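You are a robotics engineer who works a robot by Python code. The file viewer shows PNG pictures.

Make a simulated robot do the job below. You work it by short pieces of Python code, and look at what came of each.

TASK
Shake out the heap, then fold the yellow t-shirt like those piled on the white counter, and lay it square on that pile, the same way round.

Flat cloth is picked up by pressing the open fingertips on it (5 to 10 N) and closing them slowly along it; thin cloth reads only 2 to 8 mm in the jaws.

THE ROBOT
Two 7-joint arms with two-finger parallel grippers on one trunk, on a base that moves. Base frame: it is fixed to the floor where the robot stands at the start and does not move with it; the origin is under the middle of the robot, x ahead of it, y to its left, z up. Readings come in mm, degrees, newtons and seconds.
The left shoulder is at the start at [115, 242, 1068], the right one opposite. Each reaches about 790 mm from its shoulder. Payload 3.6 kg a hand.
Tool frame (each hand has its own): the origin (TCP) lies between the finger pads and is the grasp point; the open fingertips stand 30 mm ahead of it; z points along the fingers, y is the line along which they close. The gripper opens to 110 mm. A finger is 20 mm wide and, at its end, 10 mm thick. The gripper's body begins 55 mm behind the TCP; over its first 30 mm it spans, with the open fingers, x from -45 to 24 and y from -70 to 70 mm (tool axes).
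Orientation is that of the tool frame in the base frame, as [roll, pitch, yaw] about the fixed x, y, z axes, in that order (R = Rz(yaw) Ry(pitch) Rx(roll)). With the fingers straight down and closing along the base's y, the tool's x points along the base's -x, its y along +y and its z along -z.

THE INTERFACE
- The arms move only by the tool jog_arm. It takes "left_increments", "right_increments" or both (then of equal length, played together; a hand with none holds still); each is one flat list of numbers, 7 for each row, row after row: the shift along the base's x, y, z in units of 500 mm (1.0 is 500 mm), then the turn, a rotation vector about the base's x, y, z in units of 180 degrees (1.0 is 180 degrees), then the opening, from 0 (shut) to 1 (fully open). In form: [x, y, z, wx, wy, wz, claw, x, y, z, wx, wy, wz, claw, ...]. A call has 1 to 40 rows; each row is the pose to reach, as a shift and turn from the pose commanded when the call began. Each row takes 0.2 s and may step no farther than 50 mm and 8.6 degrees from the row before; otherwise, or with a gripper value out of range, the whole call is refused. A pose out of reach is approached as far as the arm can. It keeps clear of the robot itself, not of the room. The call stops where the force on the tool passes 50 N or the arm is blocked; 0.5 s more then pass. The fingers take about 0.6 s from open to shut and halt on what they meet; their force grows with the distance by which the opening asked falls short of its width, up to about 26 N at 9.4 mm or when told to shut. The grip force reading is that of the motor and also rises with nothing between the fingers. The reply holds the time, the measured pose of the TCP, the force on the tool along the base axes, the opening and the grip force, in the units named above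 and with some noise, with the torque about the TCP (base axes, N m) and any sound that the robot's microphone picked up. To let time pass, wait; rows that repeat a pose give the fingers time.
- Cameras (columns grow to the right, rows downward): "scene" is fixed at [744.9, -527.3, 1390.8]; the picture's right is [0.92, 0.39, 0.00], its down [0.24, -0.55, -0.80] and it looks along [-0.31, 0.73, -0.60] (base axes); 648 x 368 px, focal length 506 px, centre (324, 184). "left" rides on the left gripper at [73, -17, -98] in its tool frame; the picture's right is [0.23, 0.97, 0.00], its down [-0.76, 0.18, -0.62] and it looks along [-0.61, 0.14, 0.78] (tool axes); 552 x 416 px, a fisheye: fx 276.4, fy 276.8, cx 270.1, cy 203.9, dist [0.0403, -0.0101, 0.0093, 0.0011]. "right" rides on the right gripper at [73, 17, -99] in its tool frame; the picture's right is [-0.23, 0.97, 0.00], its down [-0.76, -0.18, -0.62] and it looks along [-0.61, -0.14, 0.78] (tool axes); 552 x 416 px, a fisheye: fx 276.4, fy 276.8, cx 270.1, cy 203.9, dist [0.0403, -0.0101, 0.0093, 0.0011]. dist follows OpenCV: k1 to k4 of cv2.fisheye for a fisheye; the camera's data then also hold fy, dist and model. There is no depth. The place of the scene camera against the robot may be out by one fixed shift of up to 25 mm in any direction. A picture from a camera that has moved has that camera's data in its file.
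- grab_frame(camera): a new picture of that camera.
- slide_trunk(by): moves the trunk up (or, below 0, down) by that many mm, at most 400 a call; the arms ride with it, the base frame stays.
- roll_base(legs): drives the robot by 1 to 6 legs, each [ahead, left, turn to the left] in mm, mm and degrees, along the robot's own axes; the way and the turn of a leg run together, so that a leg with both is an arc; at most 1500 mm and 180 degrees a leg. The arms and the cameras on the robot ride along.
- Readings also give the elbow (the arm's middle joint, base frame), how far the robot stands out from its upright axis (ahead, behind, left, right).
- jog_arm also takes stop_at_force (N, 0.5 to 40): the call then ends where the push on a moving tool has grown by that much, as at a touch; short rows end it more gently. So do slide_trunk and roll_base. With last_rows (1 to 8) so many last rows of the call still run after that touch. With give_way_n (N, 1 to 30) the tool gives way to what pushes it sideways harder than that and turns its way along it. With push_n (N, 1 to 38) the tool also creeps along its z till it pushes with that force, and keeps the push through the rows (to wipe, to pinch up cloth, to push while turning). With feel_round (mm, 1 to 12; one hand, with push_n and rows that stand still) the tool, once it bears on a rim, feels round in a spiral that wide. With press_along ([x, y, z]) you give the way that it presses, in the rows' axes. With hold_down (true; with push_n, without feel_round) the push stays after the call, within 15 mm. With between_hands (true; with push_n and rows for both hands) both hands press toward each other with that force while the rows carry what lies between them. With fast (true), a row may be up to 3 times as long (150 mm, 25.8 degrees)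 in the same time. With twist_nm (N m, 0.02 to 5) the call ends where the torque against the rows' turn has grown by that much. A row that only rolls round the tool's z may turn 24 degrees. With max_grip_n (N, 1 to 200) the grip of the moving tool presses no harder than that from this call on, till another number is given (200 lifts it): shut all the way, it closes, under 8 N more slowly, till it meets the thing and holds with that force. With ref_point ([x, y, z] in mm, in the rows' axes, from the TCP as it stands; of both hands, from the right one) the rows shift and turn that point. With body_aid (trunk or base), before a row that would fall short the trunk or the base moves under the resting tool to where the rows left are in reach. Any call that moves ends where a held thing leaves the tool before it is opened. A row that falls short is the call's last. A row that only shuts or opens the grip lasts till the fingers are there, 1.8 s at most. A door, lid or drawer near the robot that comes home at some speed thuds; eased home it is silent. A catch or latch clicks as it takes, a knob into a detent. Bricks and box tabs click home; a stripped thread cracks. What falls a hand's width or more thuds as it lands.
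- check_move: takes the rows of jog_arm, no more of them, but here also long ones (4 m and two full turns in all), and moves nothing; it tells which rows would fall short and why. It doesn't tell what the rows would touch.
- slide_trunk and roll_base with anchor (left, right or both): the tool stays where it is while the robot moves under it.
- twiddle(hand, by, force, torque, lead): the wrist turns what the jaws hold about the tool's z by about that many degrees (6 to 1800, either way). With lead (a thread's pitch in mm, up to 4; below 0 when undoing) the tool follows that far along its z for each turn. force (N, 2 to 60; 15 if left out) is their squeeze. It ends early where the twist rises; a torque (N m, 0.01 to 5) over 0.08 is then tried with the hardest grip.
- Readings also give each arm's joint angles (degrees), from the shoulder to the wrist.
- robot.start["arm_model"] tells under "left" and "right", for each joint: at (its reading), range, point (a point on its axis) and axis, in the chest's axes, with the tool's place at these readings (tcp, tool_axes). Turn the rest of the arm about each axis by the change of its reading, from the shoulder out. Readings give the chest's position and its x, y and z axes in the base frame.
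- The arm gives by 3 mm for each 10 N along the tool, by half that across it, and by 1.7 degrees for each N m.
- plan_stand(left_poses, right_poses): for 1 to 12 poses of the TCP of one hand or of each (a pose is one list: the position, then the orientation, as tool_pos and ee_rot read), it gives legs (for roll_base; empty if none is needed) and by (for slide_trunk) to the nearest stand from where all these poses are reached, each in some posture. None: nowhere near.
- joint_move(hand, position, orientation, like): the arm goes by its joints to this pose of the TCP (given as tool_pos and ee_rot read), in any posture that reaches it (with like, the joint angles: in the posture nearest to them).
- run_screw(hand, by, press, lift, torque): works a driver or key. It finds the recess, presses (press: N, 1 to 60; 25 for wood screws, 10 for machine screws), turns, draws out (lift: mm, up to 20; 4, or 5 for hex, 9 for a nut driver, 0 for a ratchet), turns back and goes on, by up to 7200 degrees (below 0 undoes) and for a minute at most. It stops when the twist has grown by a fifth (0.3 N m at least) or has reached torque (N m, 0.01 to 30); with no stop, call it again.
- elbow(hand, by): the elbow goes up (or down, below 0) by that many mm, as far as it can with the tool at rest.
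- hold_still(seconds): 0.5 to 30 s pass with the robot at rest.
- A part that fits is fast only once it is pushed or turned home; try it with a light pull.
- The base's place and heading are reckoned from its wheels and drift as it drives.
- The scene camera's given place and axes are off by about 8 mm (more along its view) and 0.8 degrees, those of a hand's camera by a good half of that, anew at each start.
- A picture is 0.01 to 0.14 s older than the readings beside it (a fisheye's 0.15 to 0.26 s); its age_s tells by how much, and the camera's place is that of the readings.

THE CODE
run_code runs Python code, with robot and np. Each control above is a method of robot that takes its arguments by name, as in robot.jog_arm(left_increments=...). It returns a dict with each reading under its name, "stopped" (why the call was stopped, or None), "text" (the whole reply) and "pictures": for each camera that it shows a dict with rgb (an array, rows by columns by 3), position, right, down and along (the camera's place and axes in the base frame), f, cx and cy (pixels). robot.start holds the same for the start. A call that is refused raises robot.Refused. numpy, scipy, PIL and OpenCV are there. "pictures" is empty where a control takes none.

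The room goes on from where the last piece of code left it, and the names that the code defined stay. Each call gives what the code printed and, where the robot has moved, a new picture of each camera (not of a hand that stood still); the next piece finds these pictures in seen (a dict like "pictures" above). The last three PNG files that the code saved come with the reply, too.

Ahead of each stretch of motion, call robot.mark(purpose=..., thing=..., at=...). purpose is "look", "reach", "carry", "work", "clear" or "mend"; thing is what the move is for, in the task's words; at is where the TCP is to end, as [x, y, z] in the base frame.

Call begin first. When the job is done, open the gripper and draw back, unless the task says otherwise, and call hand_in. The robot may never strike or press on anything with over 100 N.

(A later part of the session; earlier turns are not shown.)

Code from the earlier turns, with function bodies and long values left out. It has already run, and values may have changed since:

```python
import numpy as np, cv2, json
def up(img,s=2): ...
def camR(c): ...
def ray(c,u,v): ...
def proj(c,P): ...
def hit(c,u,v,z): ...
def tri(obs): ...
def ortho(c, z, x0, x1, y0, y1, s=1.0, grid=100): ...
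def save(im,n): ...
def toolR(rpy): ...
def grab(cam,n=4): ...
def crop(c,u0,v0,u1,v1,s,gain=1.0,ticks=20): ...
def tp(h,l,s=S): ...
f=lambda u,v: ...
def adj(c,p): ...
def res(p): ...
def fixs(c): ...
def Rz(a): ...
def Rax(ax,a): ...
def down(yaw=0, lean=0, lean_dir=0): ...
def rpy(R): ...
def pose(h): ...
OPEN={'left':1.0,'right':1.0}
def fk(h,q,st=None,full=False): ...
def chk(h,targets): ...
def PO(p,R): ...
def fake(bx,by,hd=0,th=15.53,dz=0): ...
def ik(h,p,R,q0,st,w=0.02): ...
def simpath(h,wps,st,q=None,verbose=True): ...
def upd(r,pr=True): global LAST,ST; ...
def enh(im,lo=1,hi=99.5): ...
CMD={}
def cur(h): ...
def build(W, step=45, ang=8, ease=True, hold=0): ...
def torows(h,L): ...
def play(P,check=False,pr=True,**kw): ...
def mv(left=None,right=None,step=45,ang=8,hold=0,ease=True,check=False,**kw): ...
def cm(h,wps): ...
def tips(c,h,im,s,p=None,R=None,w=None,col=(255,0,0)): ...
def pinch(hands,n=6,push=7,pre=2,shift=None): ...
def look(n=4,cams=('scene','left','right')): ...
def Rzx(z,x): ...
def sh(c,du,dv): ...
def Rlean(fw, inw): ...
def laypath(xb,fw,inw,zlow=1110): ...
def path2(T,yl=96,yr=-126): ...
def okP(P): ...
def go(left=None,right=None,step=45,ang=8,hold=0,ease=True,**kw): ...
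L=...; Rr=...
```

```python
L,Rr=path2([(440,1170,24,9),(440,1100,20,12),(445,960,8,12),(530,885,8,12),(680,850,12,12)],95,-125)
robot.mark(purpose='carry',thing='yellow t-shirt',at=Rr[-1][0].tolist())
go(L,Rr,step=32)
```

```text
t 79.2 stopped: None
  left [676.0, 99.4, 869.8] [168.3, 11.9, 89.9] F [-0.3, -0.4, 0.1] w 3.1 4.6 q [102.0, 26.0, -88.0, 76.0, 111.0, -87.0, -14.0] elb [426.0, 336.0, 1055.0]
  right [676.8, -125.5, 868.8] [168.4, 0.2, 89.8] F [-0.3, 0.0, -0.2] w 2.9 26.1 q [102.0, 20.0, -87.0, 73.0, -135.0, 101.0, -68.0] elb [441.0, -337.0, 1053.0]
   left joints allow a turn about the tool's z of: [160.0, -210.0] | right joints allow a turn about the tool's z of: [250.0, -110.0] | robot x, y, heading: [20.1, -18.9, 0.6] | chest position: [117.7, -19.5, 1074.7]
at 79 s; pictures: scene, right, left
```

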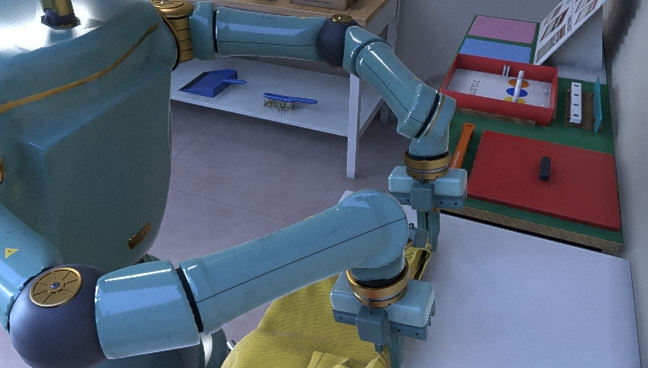

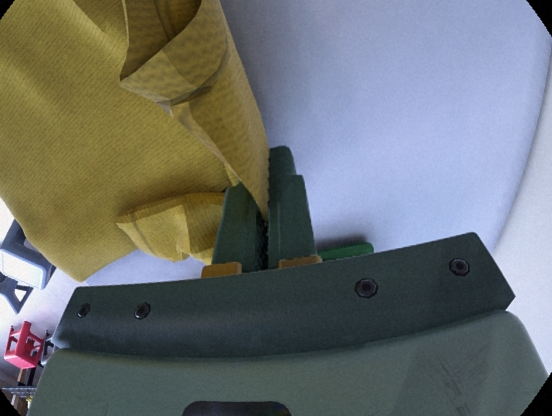

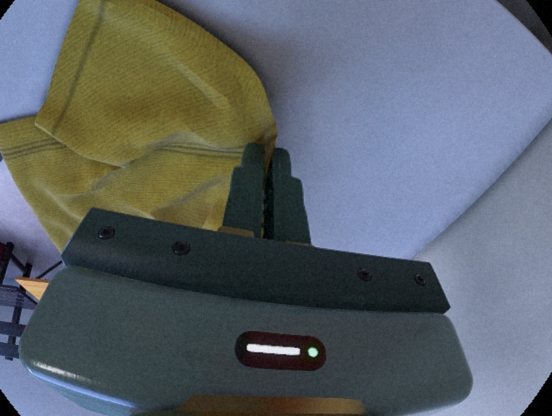

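```python
robot.mark(purpose='carry',thing='yellow t-shirt',at=[830,-125,869])
upd(robot.roll_base(legs=[[155,0,0]])); CMD.clear()
C=look(4)
save(ortho(C['scene'],808,440,1000,-300,300,1.8,50),'a')
```

```text
t 82.8 stopped: None
  left [829.8, 103.0, 870.1] [168.3, 11.9, 90.2] F [-0.3, -0.3, 0.2] w 3.1 4.4 q [102.0, 26.0, -88.0, 76.0, 112.0, -87.0, -14.0] elb [579.0, 339.0, 1055.0]
  right [831.9, -121.6, 869.0] [168.3, 0.2, 90.1] F [-0.3, 0.1, -0.1] w 2.9 26.4 q [102.0, 20.0, -87.0, 73.0, -135.0, 101.0, -68.0] elb [598.0, -335.0, 1053.0]
   robot x, y, heading: [176.9, -16.7, 0.8] | chest position: [272.2, -18.2, 1074.7]
at 83 s; pictures: scene, right, left, a.png
```

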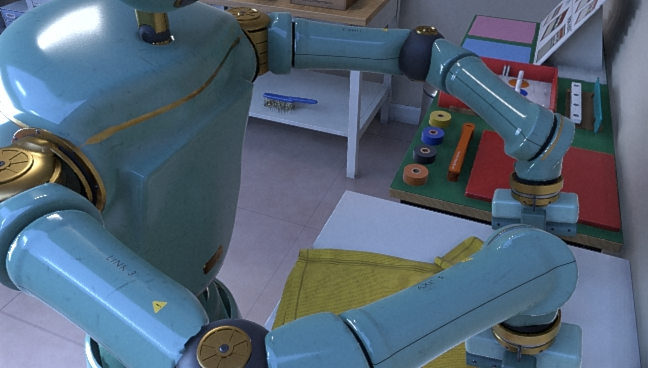

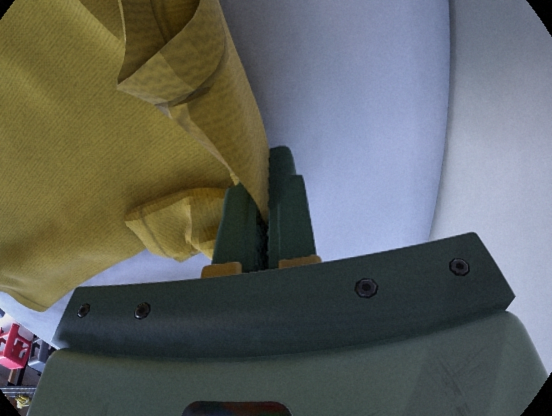

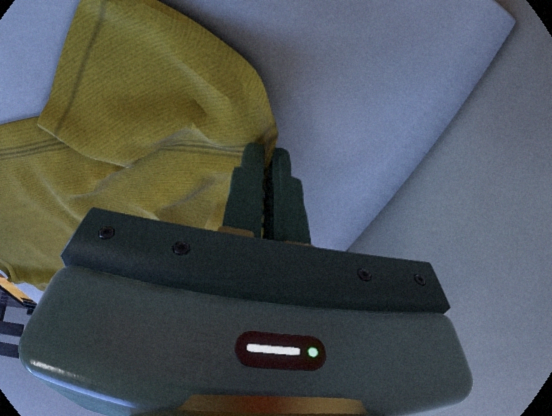

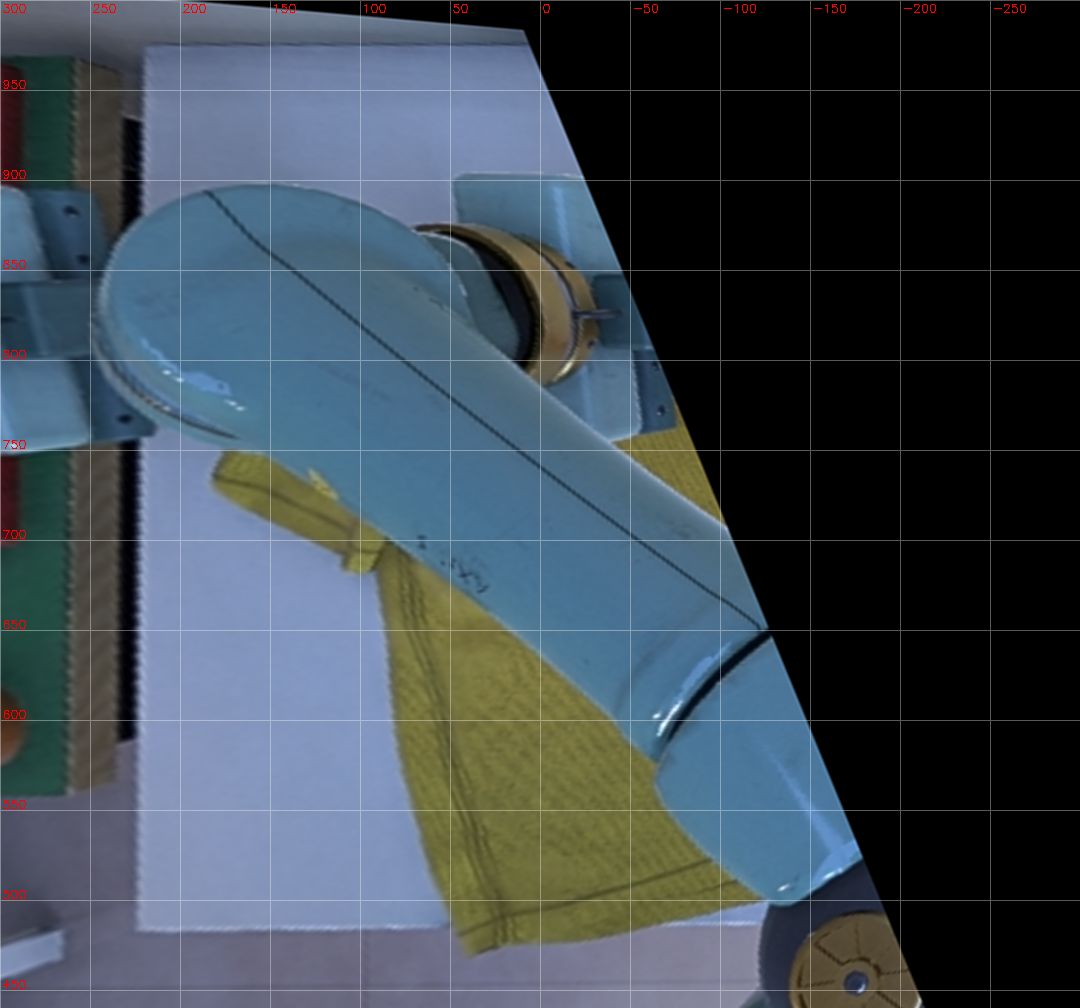

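```python
a=ortho(C['left'],808,440,1000,-330,260,1.3,50); b=ortho(C['right'],808,440,1000,-330,260,1.3,50)
save(np.hstack([a,b]),'a')
```

```text
at 83 s; pictures: a.png
```

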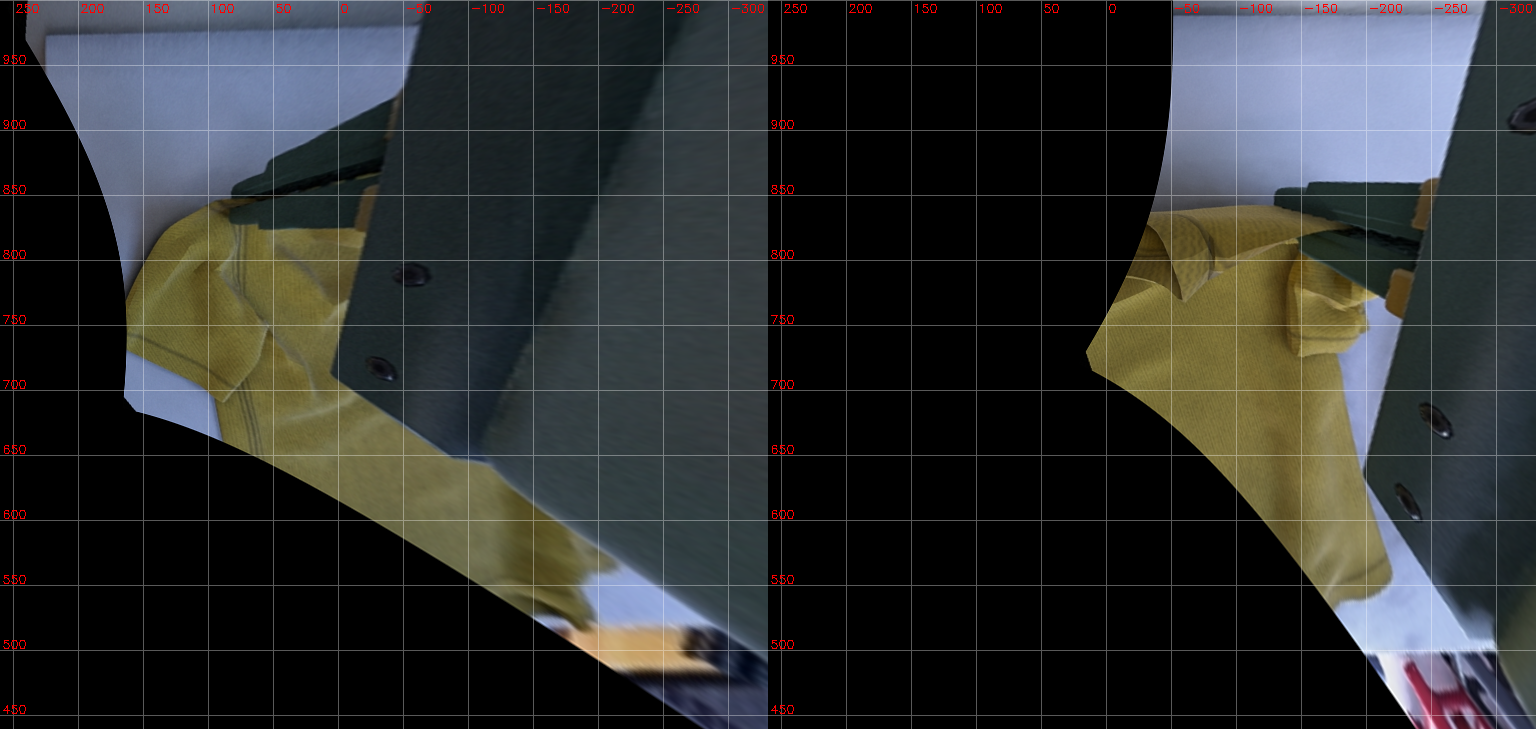

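```python
def attip(t,R,d=30): return np.array(t,float)-R[:,2]*d
Rl1=Rz(-6)@Rlean(14,8); Rl2=Rz(-9)@Rlean(15,3); Rr1=Rz(-6)@Rlean(8,0); Rr2=Rz(-9)@Rlean(5,0)
L=[(attip([870,104,828],Rl1),Rl1,0),(attip([888,108,813],Rl2),Rl2,0)]
Rr=[(attip([843,-115,828],Rr1),Rr1,0),(attip([848,-109,813],Rr2),Rr2,0)]
robot.mark(purpose='carry',thing='yellow t-shirt',at=L[-1][0].tolist())
go(L,Rr,step=14,ang=4)
def both(C,z=808,x0=440,x1=1000,y0=-330,y1=260,s=1.3,cams=('left','right')):
    return np.hstack([ortho(C[k],z,x0,x1,y0,y1,s,50) for k in cams])
C=look(4); save(both(C),'a'); save(ortho(C['scene'],808,440,1000,-300,300,1.5,50),'b')
```

```text
t 84.8 stopped: None
  left [881.2, 110.4, 842.3] [165.0, 2.9, 80.9] F [-0.4, -0.6, 0.6] w 3.1 4.8 q [100.0, 17.0, -88.0, 57.0, 105.0, -87.0, -33.0] elb [593.0, 289.0, 1041.0]
  right [845.4, -108.1, 842.7] [175.2, 0.0, 81.2] F [0.2, 0.7, 0.8] w 2.6 25.7 q [100.0, 11.0, -87.0, 56.0, -132.0, 104.0, -68.0] elb [605.0, -288.0, 1043.0]
   left joints allow a turn about the tool's z of: [140.0, -210.0] | right joints allow a turn about the tool's z of: [250.0, -110.0] | robot x, y, heading: [176.9, -16.7, 0.8] | chest position: [272.4, -18.2, 1074.7]
at 85 s; pictures: scene, right, left, a.png, b.png
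```

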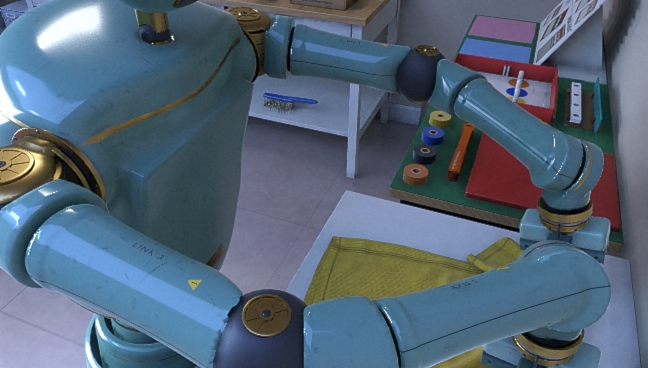

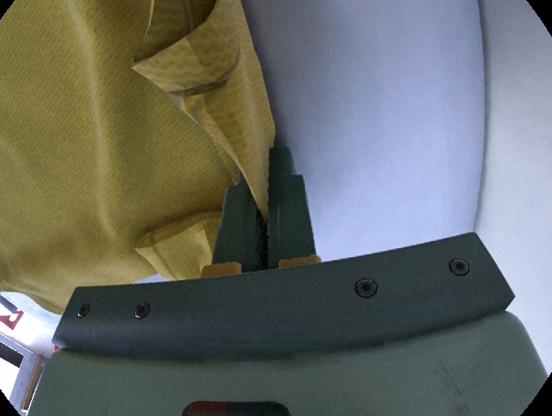

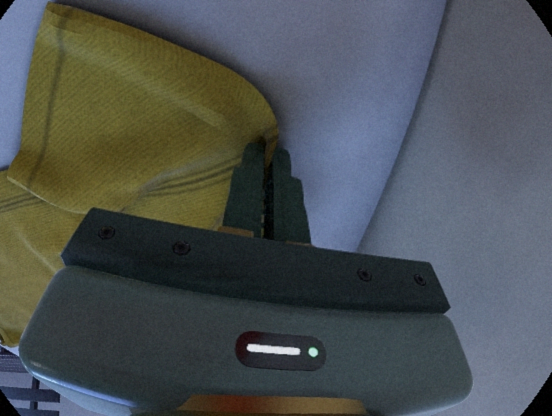

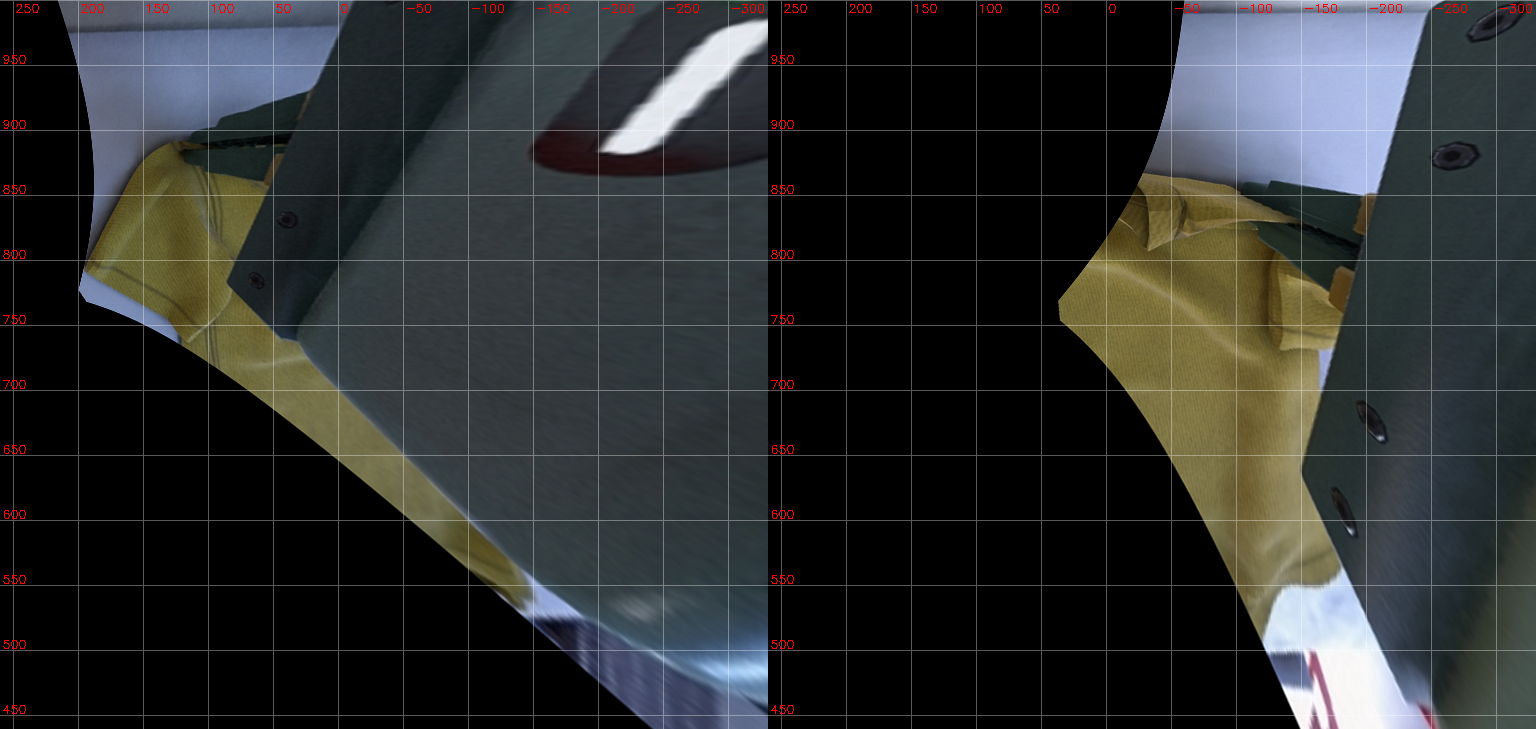

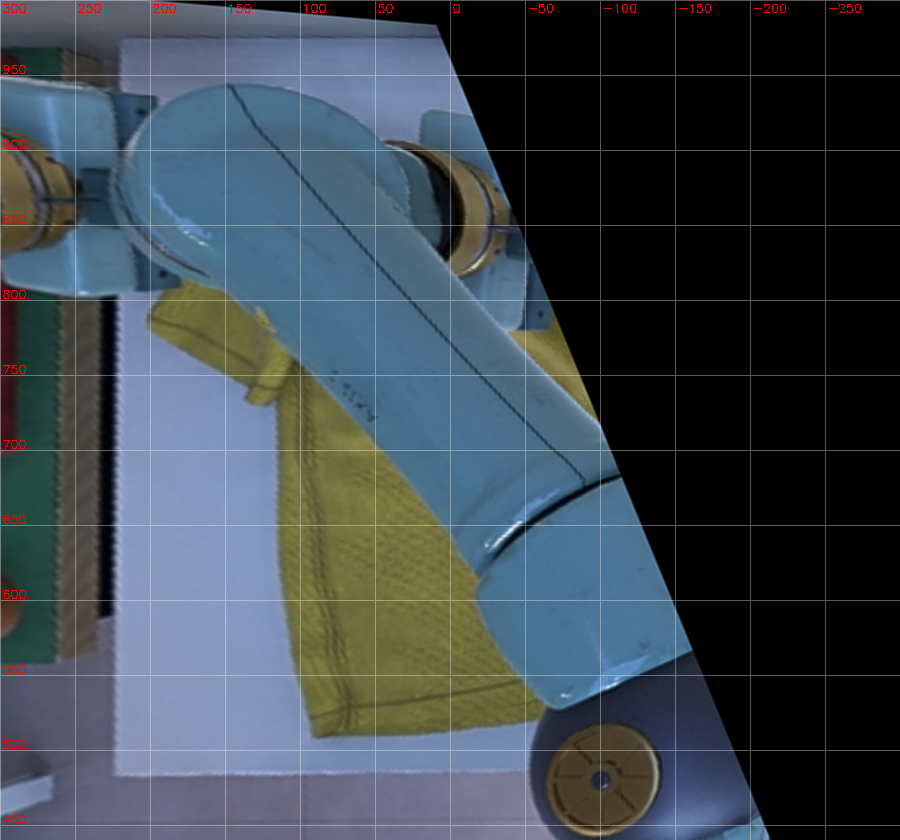

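```python
Rl2=cur('left')[1]; Rr2=cur('right')[1]; Rr3=Rz(-9)@Rlean(15,0); Rl3=Rz(-9)@Rlean(18,0)
L=[(attip([890,108,815],Rl2),Rl2,0.2),(attip([903,107,826],Rl3),Rl3,0.24),(attip([895,108,885],Rl3),Rl3,0.35),([760,130,1010],down(-50,12,0),0.6),([620,130,1050],down(0,6,0),1)]
Rr=[(attip([850,-109,815],Rr2),Rr2,0.2),(attip([885,-113,826],Rr3),Rr3,0.24),(attip([890,-114,885],Rr3),Rr3,0.35),([750,-140,1010],down(-50,12,0),0.6),([610,-150,1050],down(0,6,0),1)]
P=build({'left':L,'right':Rr},40,8)
pre={h:[(cur(h)[0],cur(h)[1],0.2)] for h in P}
OPEN.update(left=.2,right=.2)
P1=build({'left':L[1:3],'right':Rr[1:3]},16,5)
Pall={h:pre[h]+P1[h] for h in P1}
print(okP(Pall))
robot.mark(purpose='clear',thing='yellow t-shirt',at=[610,-150,1050])
play(Pall,pr=False)
go(L[3:],Rr[3:])
C=look(5); save(both(C),'a'); save(ortho(C['scene'],808,440,1000,-300,300,1.5,50),'b')
```

```text
(True, 'every row is in reach')
t 91.6 stopped: None
  left [619.4, 130.1, 1050.2] [179.9, 6.0, -180.0] F [-0.4, -0.2, 0.3] w 110.0 0.1 q [152.0, 37.0, -111.0, 116.0, 151.0, -98.0, 100.0] elb [477.0, 392.0, 1254.0]
  right [607.9, -150.5, 1050.9] [-179.8, 6.2, -179.9] F [0.4, -0.4, 0.3] w 109.8 0.0 q [132.0, 39.0, -86.0, 119.0, -108.0, 120.0, -138.0] elb [529.0, -429.0, 1189.0]
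   left joints allow a turn about the tool's z of: [310.0, -90.0] | right joints allow a turn about the tool's z of: [330.0, -30.0] | robot x, y, heading: [176.9, -16.7, 0.8] | chest position: [272.4, -18.3, 1074.2]
at 92 s; pictures: scene, right, left, a.png, b.png
```

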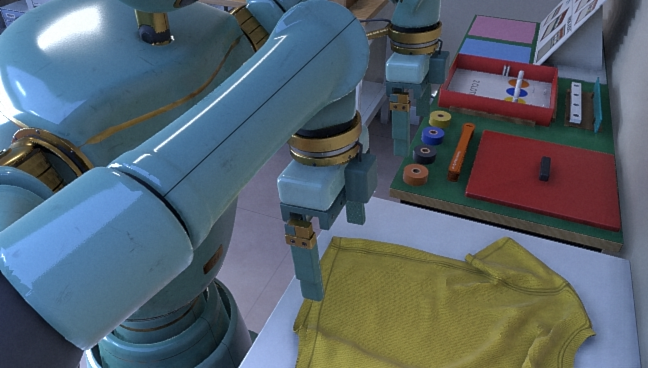

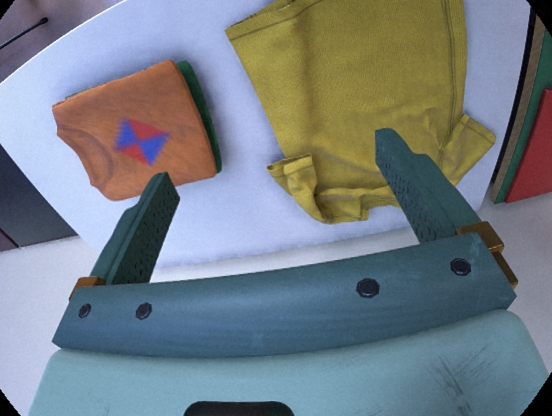

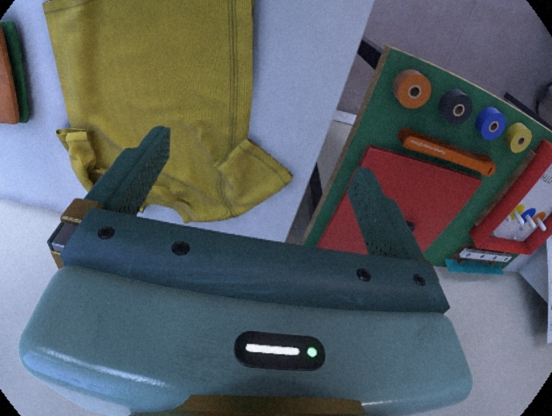

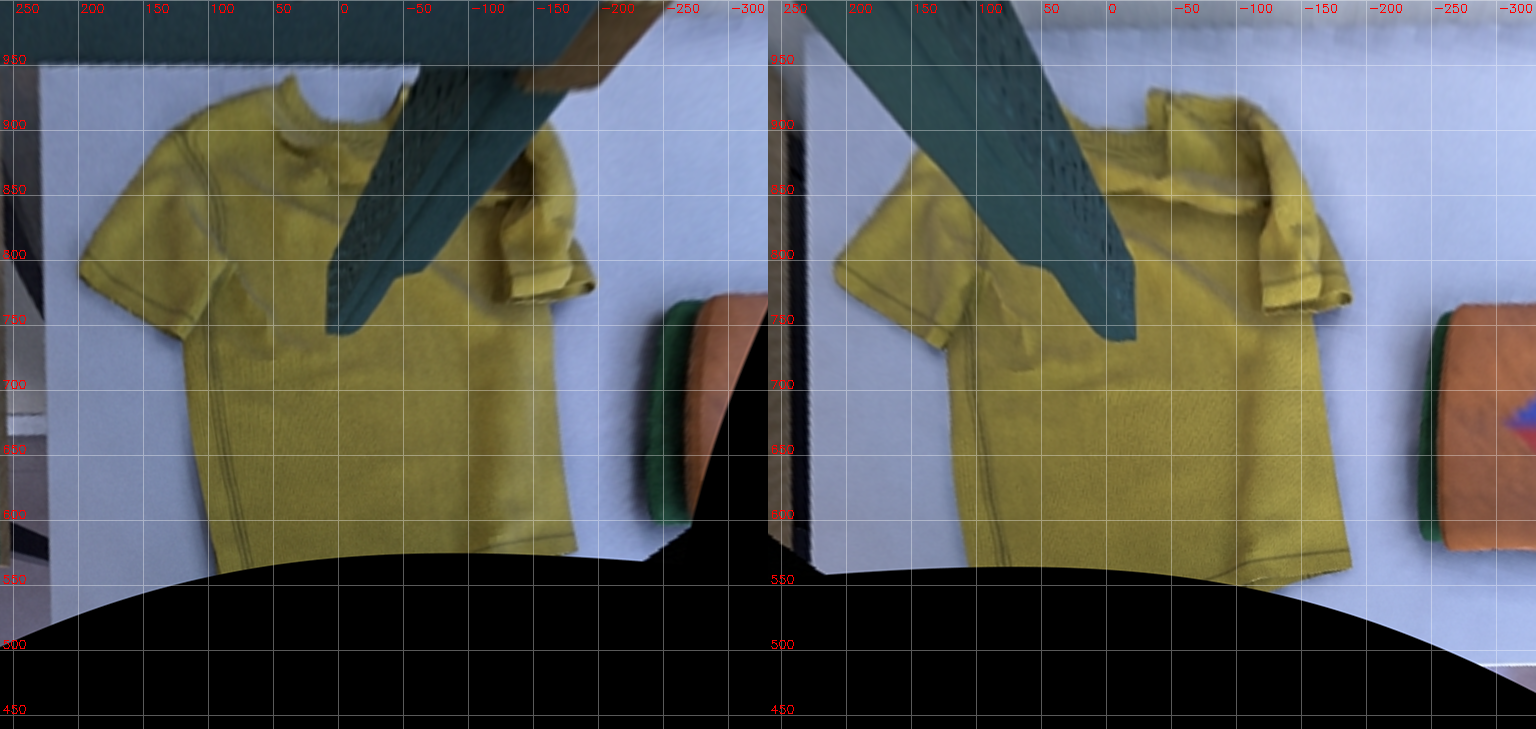

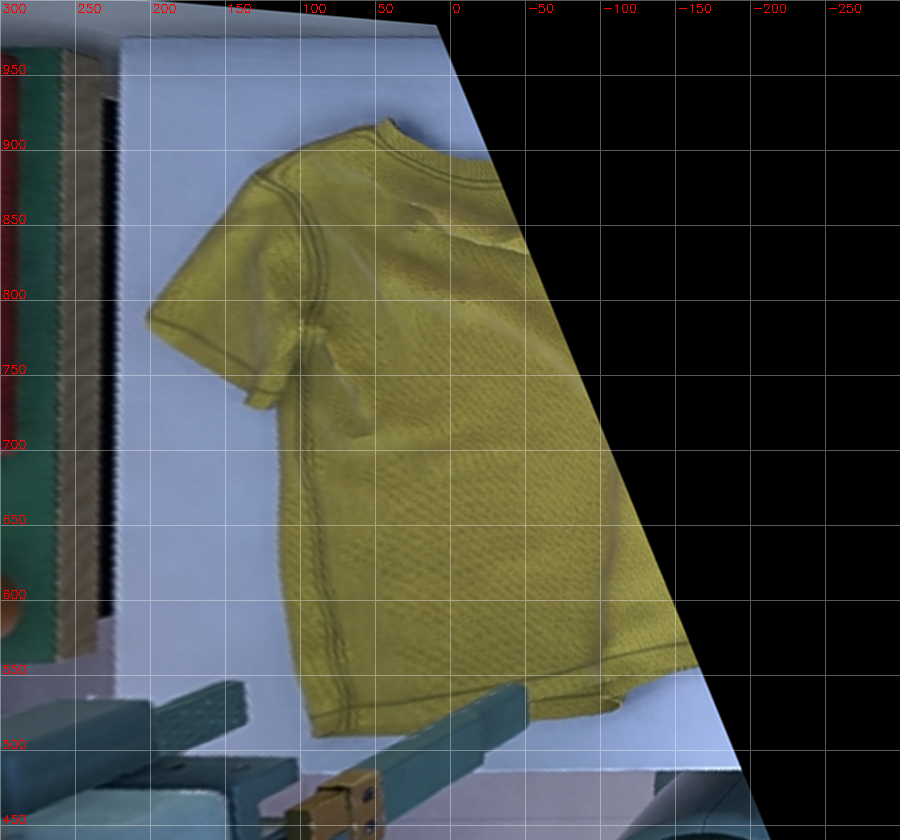

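```python
C=look(10); CF=C
save(enh(crop(C['right'],250,130,400,235,8)),'a')
save(enh(crop(C['left'],40,110,150,215,8)),'b')
save(enh(crop(C['scene'],280,225,610,368,4)),'c')
L=[([580,-60,980],down(0),.4),([572,-175,900],down(0),.4),([572,-175,836],down(0),.4),([550,-185,850],down(0),0),([545,-130,890],down(0),0),([540,-75,850],down(0),0)]
Rr=[([740,-190,980],down(0),.4),([780,-180,900],down(0),.4),([780,-180,836],down(0),.4),([815,-225,850],down(0),0),([815,-110,950],down(0),0),([805,10,850],down(0,10,0),0)]
print(okP(build({'left':L,'right':Rr})))
```

```text
(True, 'every row is in reach')
at 92 s; pictures: scene, a.png, b.png, c.png
```

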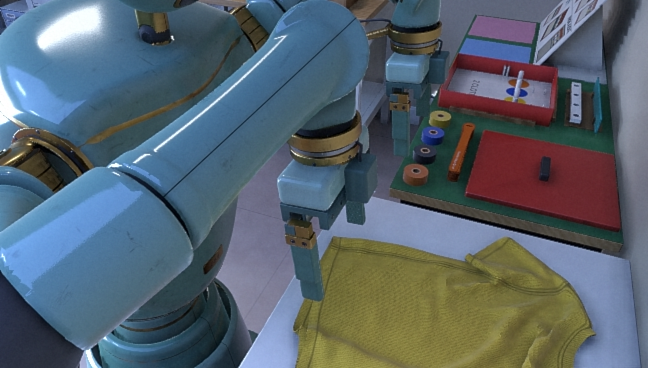

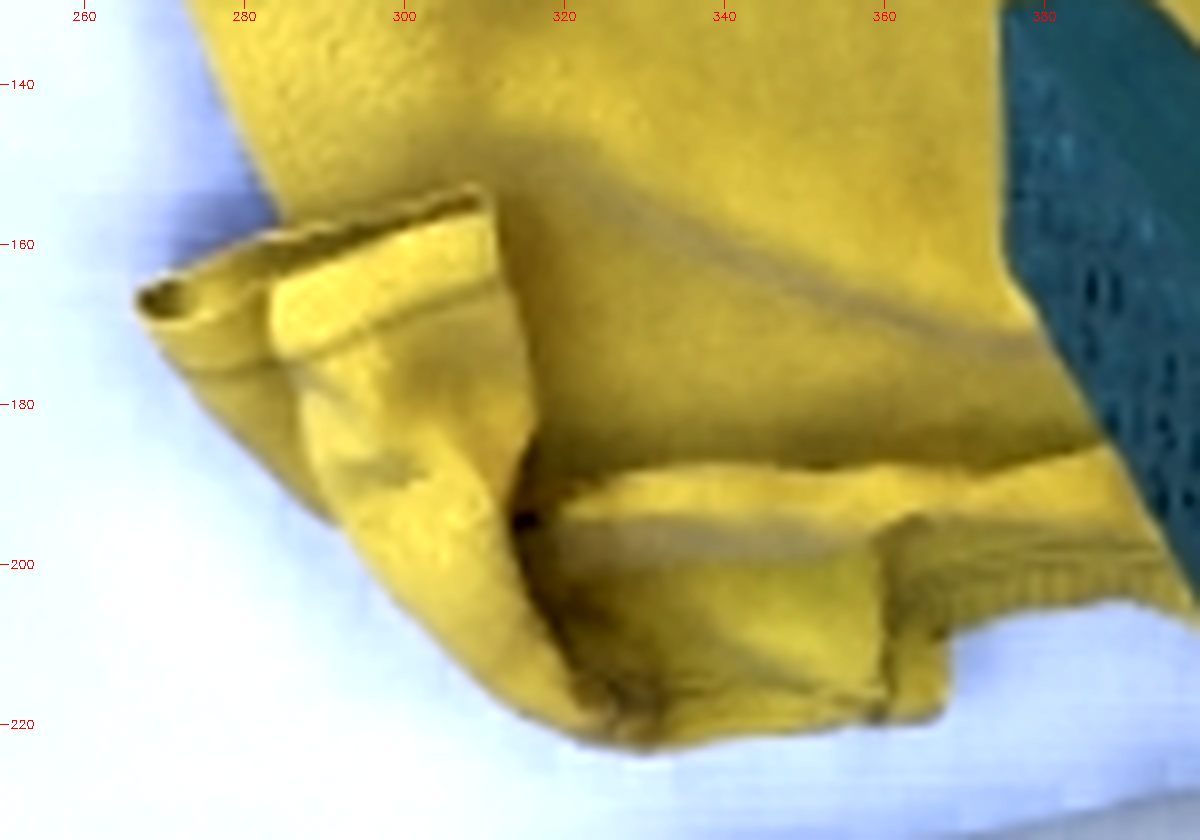

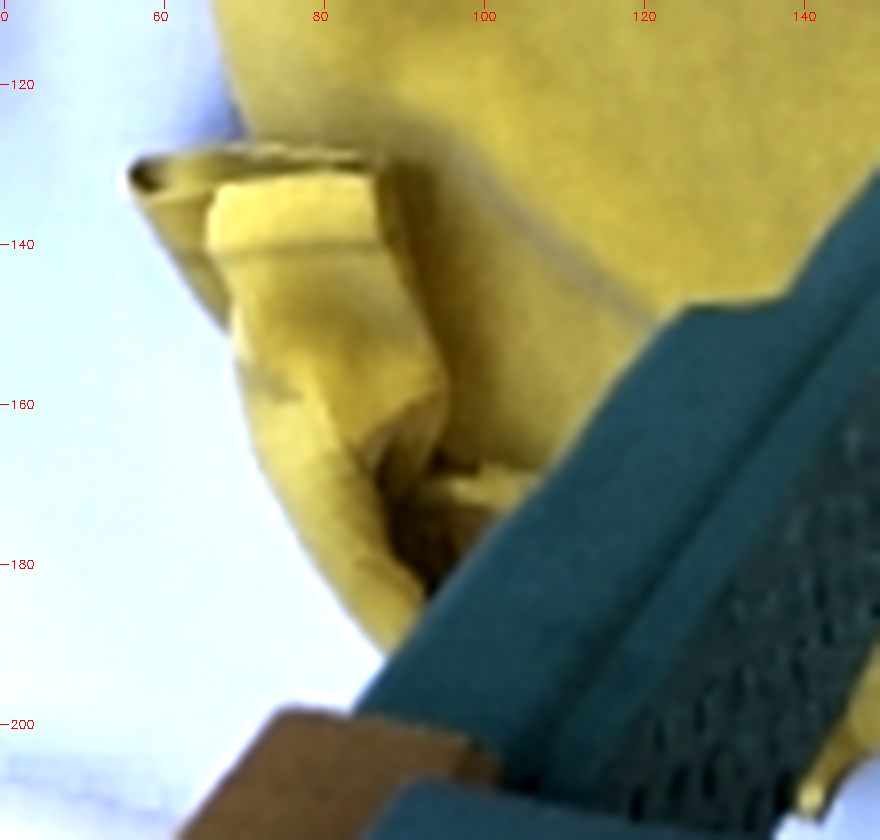

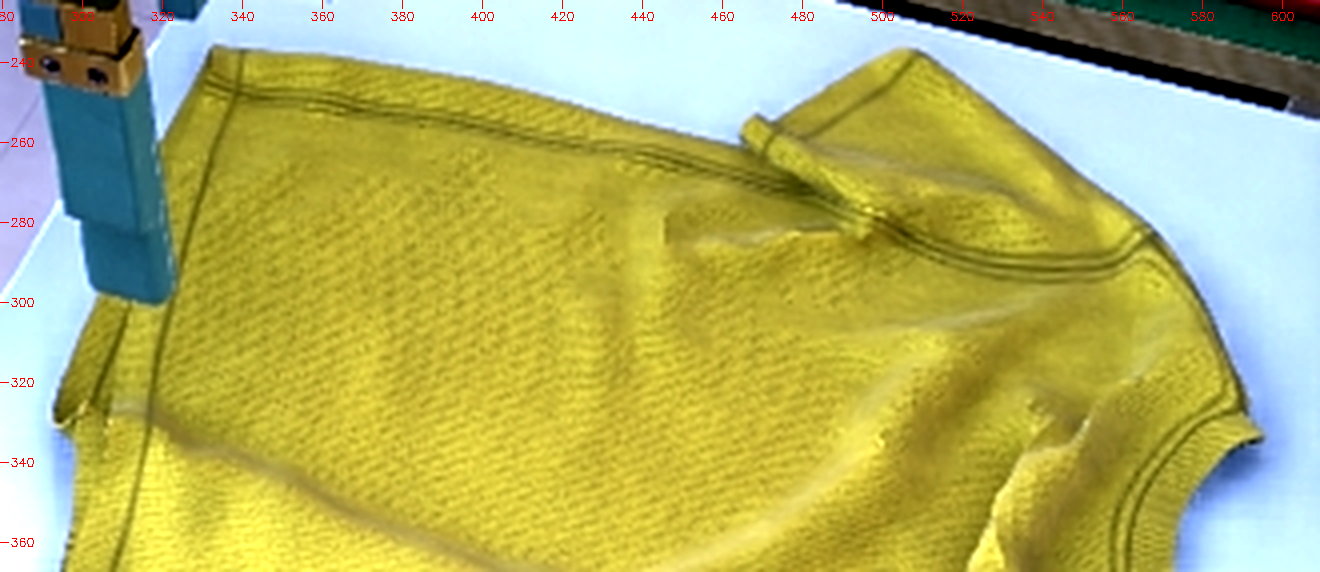

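```python
for n,a,b in [('upper outer',(284,165),(66,134)),('upper stitch',(287,174),(66.5,140.5)),('crease',(310,155.5),(86,131.5)),('lower tip',(267,167),(56,131)),('kink',(316,182),(95,158)),('meet',(292,195),(68,151)),('Lsleeve corner',(496,140),(292,178)),('hpsR',(367,219),(140.5,211))]:
    print(n,tri([(C['right'],*a),(C['left'],*b)]))
print(tri([(C['right'],496,140),(C['left'],292,178),(C['scene'],506,236.5)]))
```

```text
upper outer (array([ 766.3, -161.2,  821.9]), [4.1, 4.1])
upper stitch (array([ 776.9, -159.5,  827.3]), [2.1, 2.1])
crease (array([ 758.2, -121.8,  821.1]), [3.4, 3.4])
lower tip (array([ 768.3, -186.9,  815.4]), [3.8, 3.8])
kink (array([ 813. , -119.1,  815.3]), [2.2, 2.2])
meet (array([ 799. , -157.9,  837.9]), [5.9, 5.9])
Lsleeve corner (array([780.1, 196.4, 823.5]), [0.2, 0.2])
hpsR (array([902.7, -39.6, 831.9]), [1.0, 1.0])
(array([784.1, 198.2, 816.5]), [3.7, 1.3, 4.1])
at 92 s; pictures: none, as the robot has not moved
```

```python
L=[([585,-40,990],down(0),.6),([582,-176,890],down(0),.38)]
Rr=[([745,-175,985],down(0),.75),([820,-148,895],down(0),.5)]
robot.mark(purpose='reach',thing='yellow t-shirt (right side)',at=[820,-148,895])
go(L,Rr)
C=look(6)
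def ov(h,p,R,w,s=2.5):
    im=up(enh(C[h]['rgb']),s); tips(C[h],h,im,s,np.array(p,float),R,w,col=(0,255,0)); return im[:int(270*s)]
save(ov('right',[820,-148,845],down(0),55),'a'); save(ov('left',[582,-176,836],down(0),42),'b')
```

```text
t 93.9 stopped: None
  left [582.7, -176.2, 889.7] [179.9, -0.1, -179.8] F [-0.3, 0.2, -0.1] w 42.0 0.0 q [124.0, -18.0, -106.0, 80.0, 137.0, -87.0, 117.0] elb [564.0, 103.0, 1155.0]
  right [819.2, -148.2, 894.9] [-179.9, -0.2, -179.9] F [-0.1, -0.1, 0.0] w 54.8 0.1 q [112.0, 20.0, -100.0, 65.0, -113.0, 104.0, -167.0] elb [596.0, -333.0, 1103.0]
   left joints allow a turn about the tool's z of: [330.0, -70.0] | right joints allow a turn about the tool's z of: [360.0, 0.0] | robot x, y, heading: [176.8, -16.7, 0.8] | chest position: [272.0, -18.2, 1075.4]
at 94 s; pictures: scene, right, left, a.png, b.png
```

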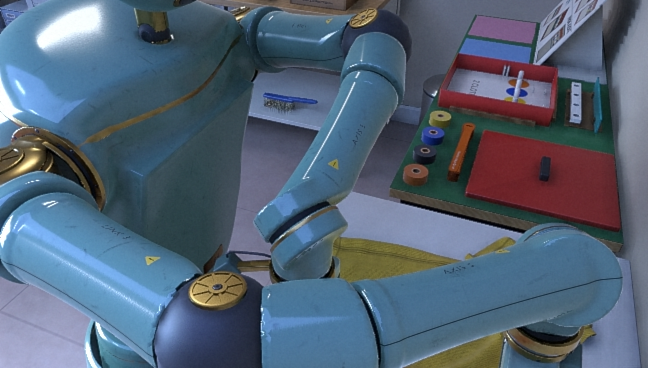

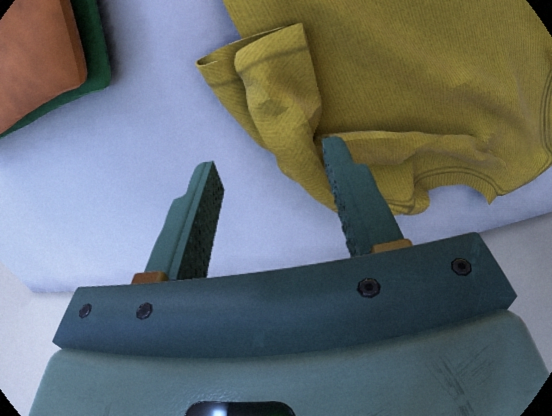

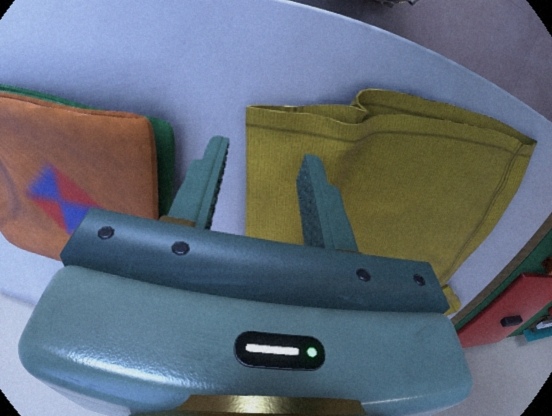

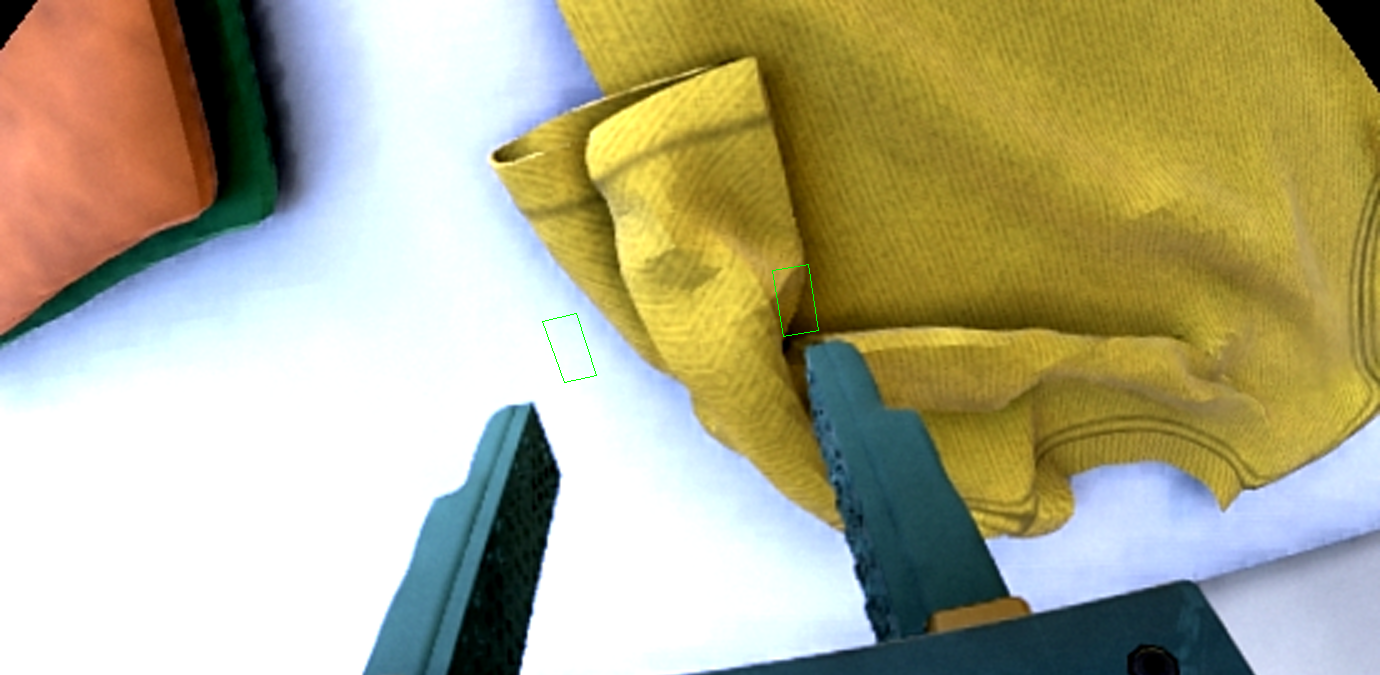

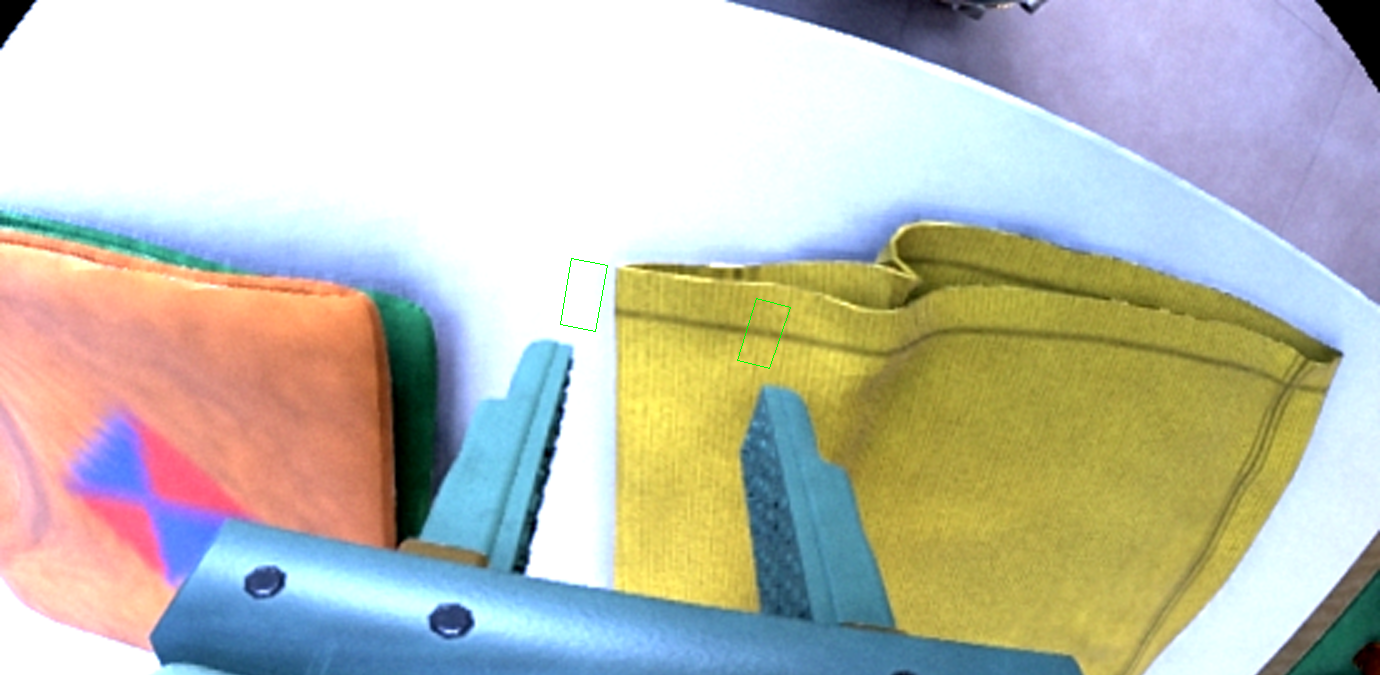

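```python
for n,a,b in [('upper outer',(284,165),(236,54)),('upper stitch',(287,174),(237,71)),('crease',(310.5,153.5),(302,23.5)),('lower tip',(267,167),(197,63)),('kink',(316,182),(321,103)),('dark spot',(298,188),(272,107)),('hole',(315,195),(314,138))]:
    print(n,tri([(CF['right'],*a),(C['right'],*b)]))
print('hem corner',hit(C['left'],246.5,106.5,806),hit(C['left'],246.5,200,806),hit(CF['right'],224,30,806))
print('hem corner',tri([(C['left'],246.5,106.5),(CF['left'],43,5)]))
save(np.hstack([ortho(C['right'],815,730,950,-260,-40,3,20),ortho(C['left'],806,490,710,-260,-40,3,20)]),'a')
```

```text
upper outer (array([ 764.1, -159.5,  817.5]), [1.8, 1.8])
upper stitch (array([ 772.8, -158.7,  828.9]), [0.6, 0.6])
crease (array([ 754.3, -117.6,  816.8]), [2.9, 2.9])
lower tip (array([ 763. , -185.1,  815.4]), [1.5, 1.5])
kink (array([ 805.2, -115.9,  821.9]), [3.5, 3.5])
dark spot (array([ 798.1, -145.4,  834.7]), [2.4, 2.4])
hole (array([ 827.9, -122.6,  825.4]), [1.6, 1.6])
hem corner [ 571.89739671 -194.37224247  806.        ] [ 650.63875642 -179.63803389  806.        ] [ 564.52173426 -189.35272015  806.        ]
hem corner (array([ 579.1, -195. ,  791.9]), [2.3, 2.3])
at 94 s; pictures: a.png
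```

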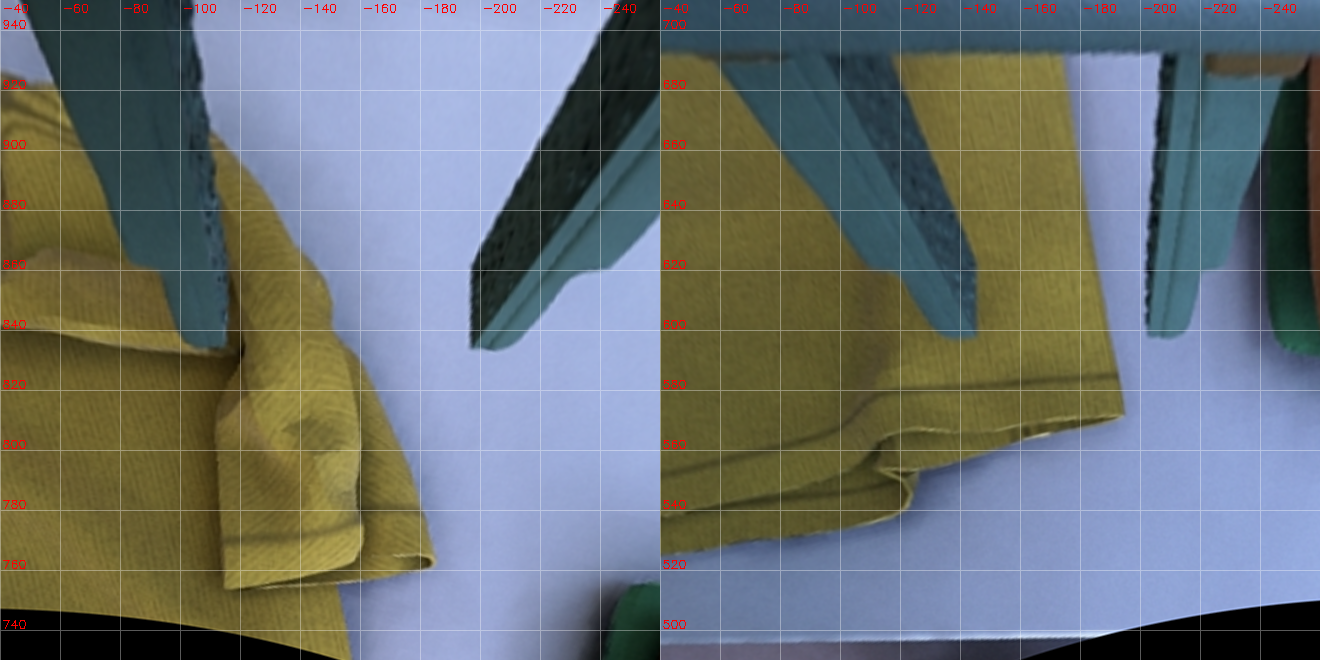

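```python
L=[([592,-187,862],down(8),.38),([592,-187,841],down(8),.38)]
Rr=[([807,-167,870],down(-4),.38),([806,-167,843],down(-4),.38)]
robot.mark(purpose='reach',thing='yellow t-shirt (right side)',at=[806,-167,838])
r=go(L,Rr,step=18,ang=5)
def pinch2(hands,push=6,pre=3,n=3,shift={}):
    P={}
    for h in hands:
        p,R=cur(h); g=OPEN[h]; s=np.array(shift.get(h,[0,0,0]),float)
        P[h]=[(p,R,g)]*pre+[(p+s*(i+1)/n,R,g*(1-(i+1)/n)) for i in range(n)]+[(p+s,R,0)]
    r=play(P,push_n=push)
    for h in hands: CMD.pop(h,None)
    return r
if r:
    robot.mark(purpose='work',thing='yellow t-shirt (right side)',at=[806,-167,836])
    pinch2(['left','right'],shift={'left':[0,8,0]})
```

```text
t 95.4 stopped: None
  left [592.4, -187.6, 841.2] [179.7, 0.1, -172.2] F [-0.4, 0.4, -0.1] w 42.0 0.0 q [116.0, -21.0, -108.0, 74.0, 131.0, -85.0, 123.0] elb [567.0, 88.0, 1115.0]
  right [804.7, -167.7, 844.3] [-180.0, -0.2, 175.9] F [0.0, 0.1, 0.4] w 41.8 0.1 q [107.0, 24.0, -100.0, 72.0, -115.0, 98.0, -158.0] elb [591.0, -359.0, 1074.0]
   left joints allow a turn about the tool's z of: [320.0, -50.0] | right joints allow a turn about the tool's z of: [350.0, -10.0] | robot x, y, heading: [176.9, -16.7, 0.8] | chest position: [272.1, -18.6, 1075.0]
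t 97.2 stopped: None
  left [591.8, -179.9, 838.3] [-179.9, 0.1, -172.2] F [-0.4, -0.8, 5.7] w 0.0 20.5 q [116.0, -20.0, -109.0, 77.0, 130.0, -84.0, 124.0] elb [571.0, 96.0, 1115.0]
  right [804.2, -166.6, 837.6] [-179.9, 0.1, 175.9] F [-0.1, 0.4, 5.6] w 5.3 3.5 q [106.0, 24.0, -100.0, 72.0, -116.0, 97.0, -158.0] elb [591.0, -358.0, 1070.0]
   left joints allow a turn about the tool's z of: [330.0, -50.0] | right joints allow a turn about the tool's z of: [350.0, -10.0] | robot x, y, heading: [176.9, -16.7, 0.8] | chest position: [271.6, -18.5, 1075.1]
at 97 s; pictures: scene, right, left
```

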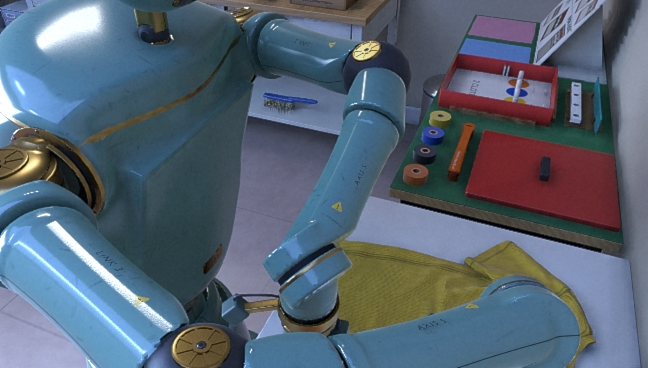

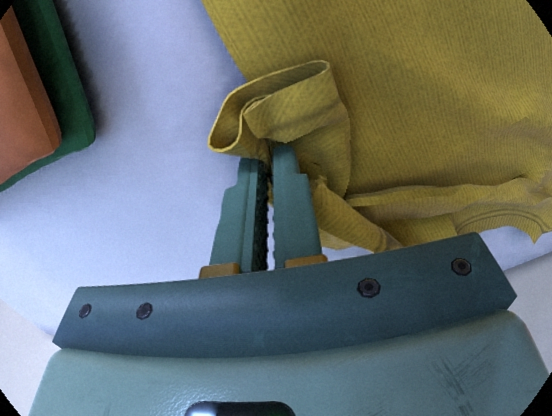

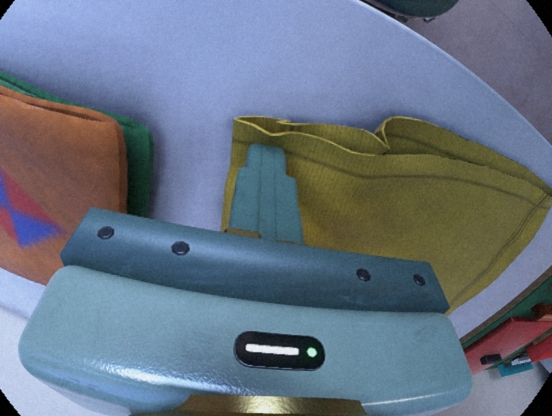

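```python
C=look(4)
save(np.hstack([ortho(C['right'],815,730,950,-260,-40,3,20),ortho(C['left'],808,490,710,-260,-40,3,20)]),'a')
print([hit(C['left'],u,v,808).round(0) for u,v in[(234,118),(230,170),(223,225)]])
im=up(C['left']['rgb'],3); tips(C['left'],'left',im,3); save(im[250:750,550:1100],'b')
```

```text
[array([ 573., -205.,  808.]), array([ 603., -198.,  808.]), array([ 644., -191.,  808.])]
at 97 s; pictures: a.png, b.png
```

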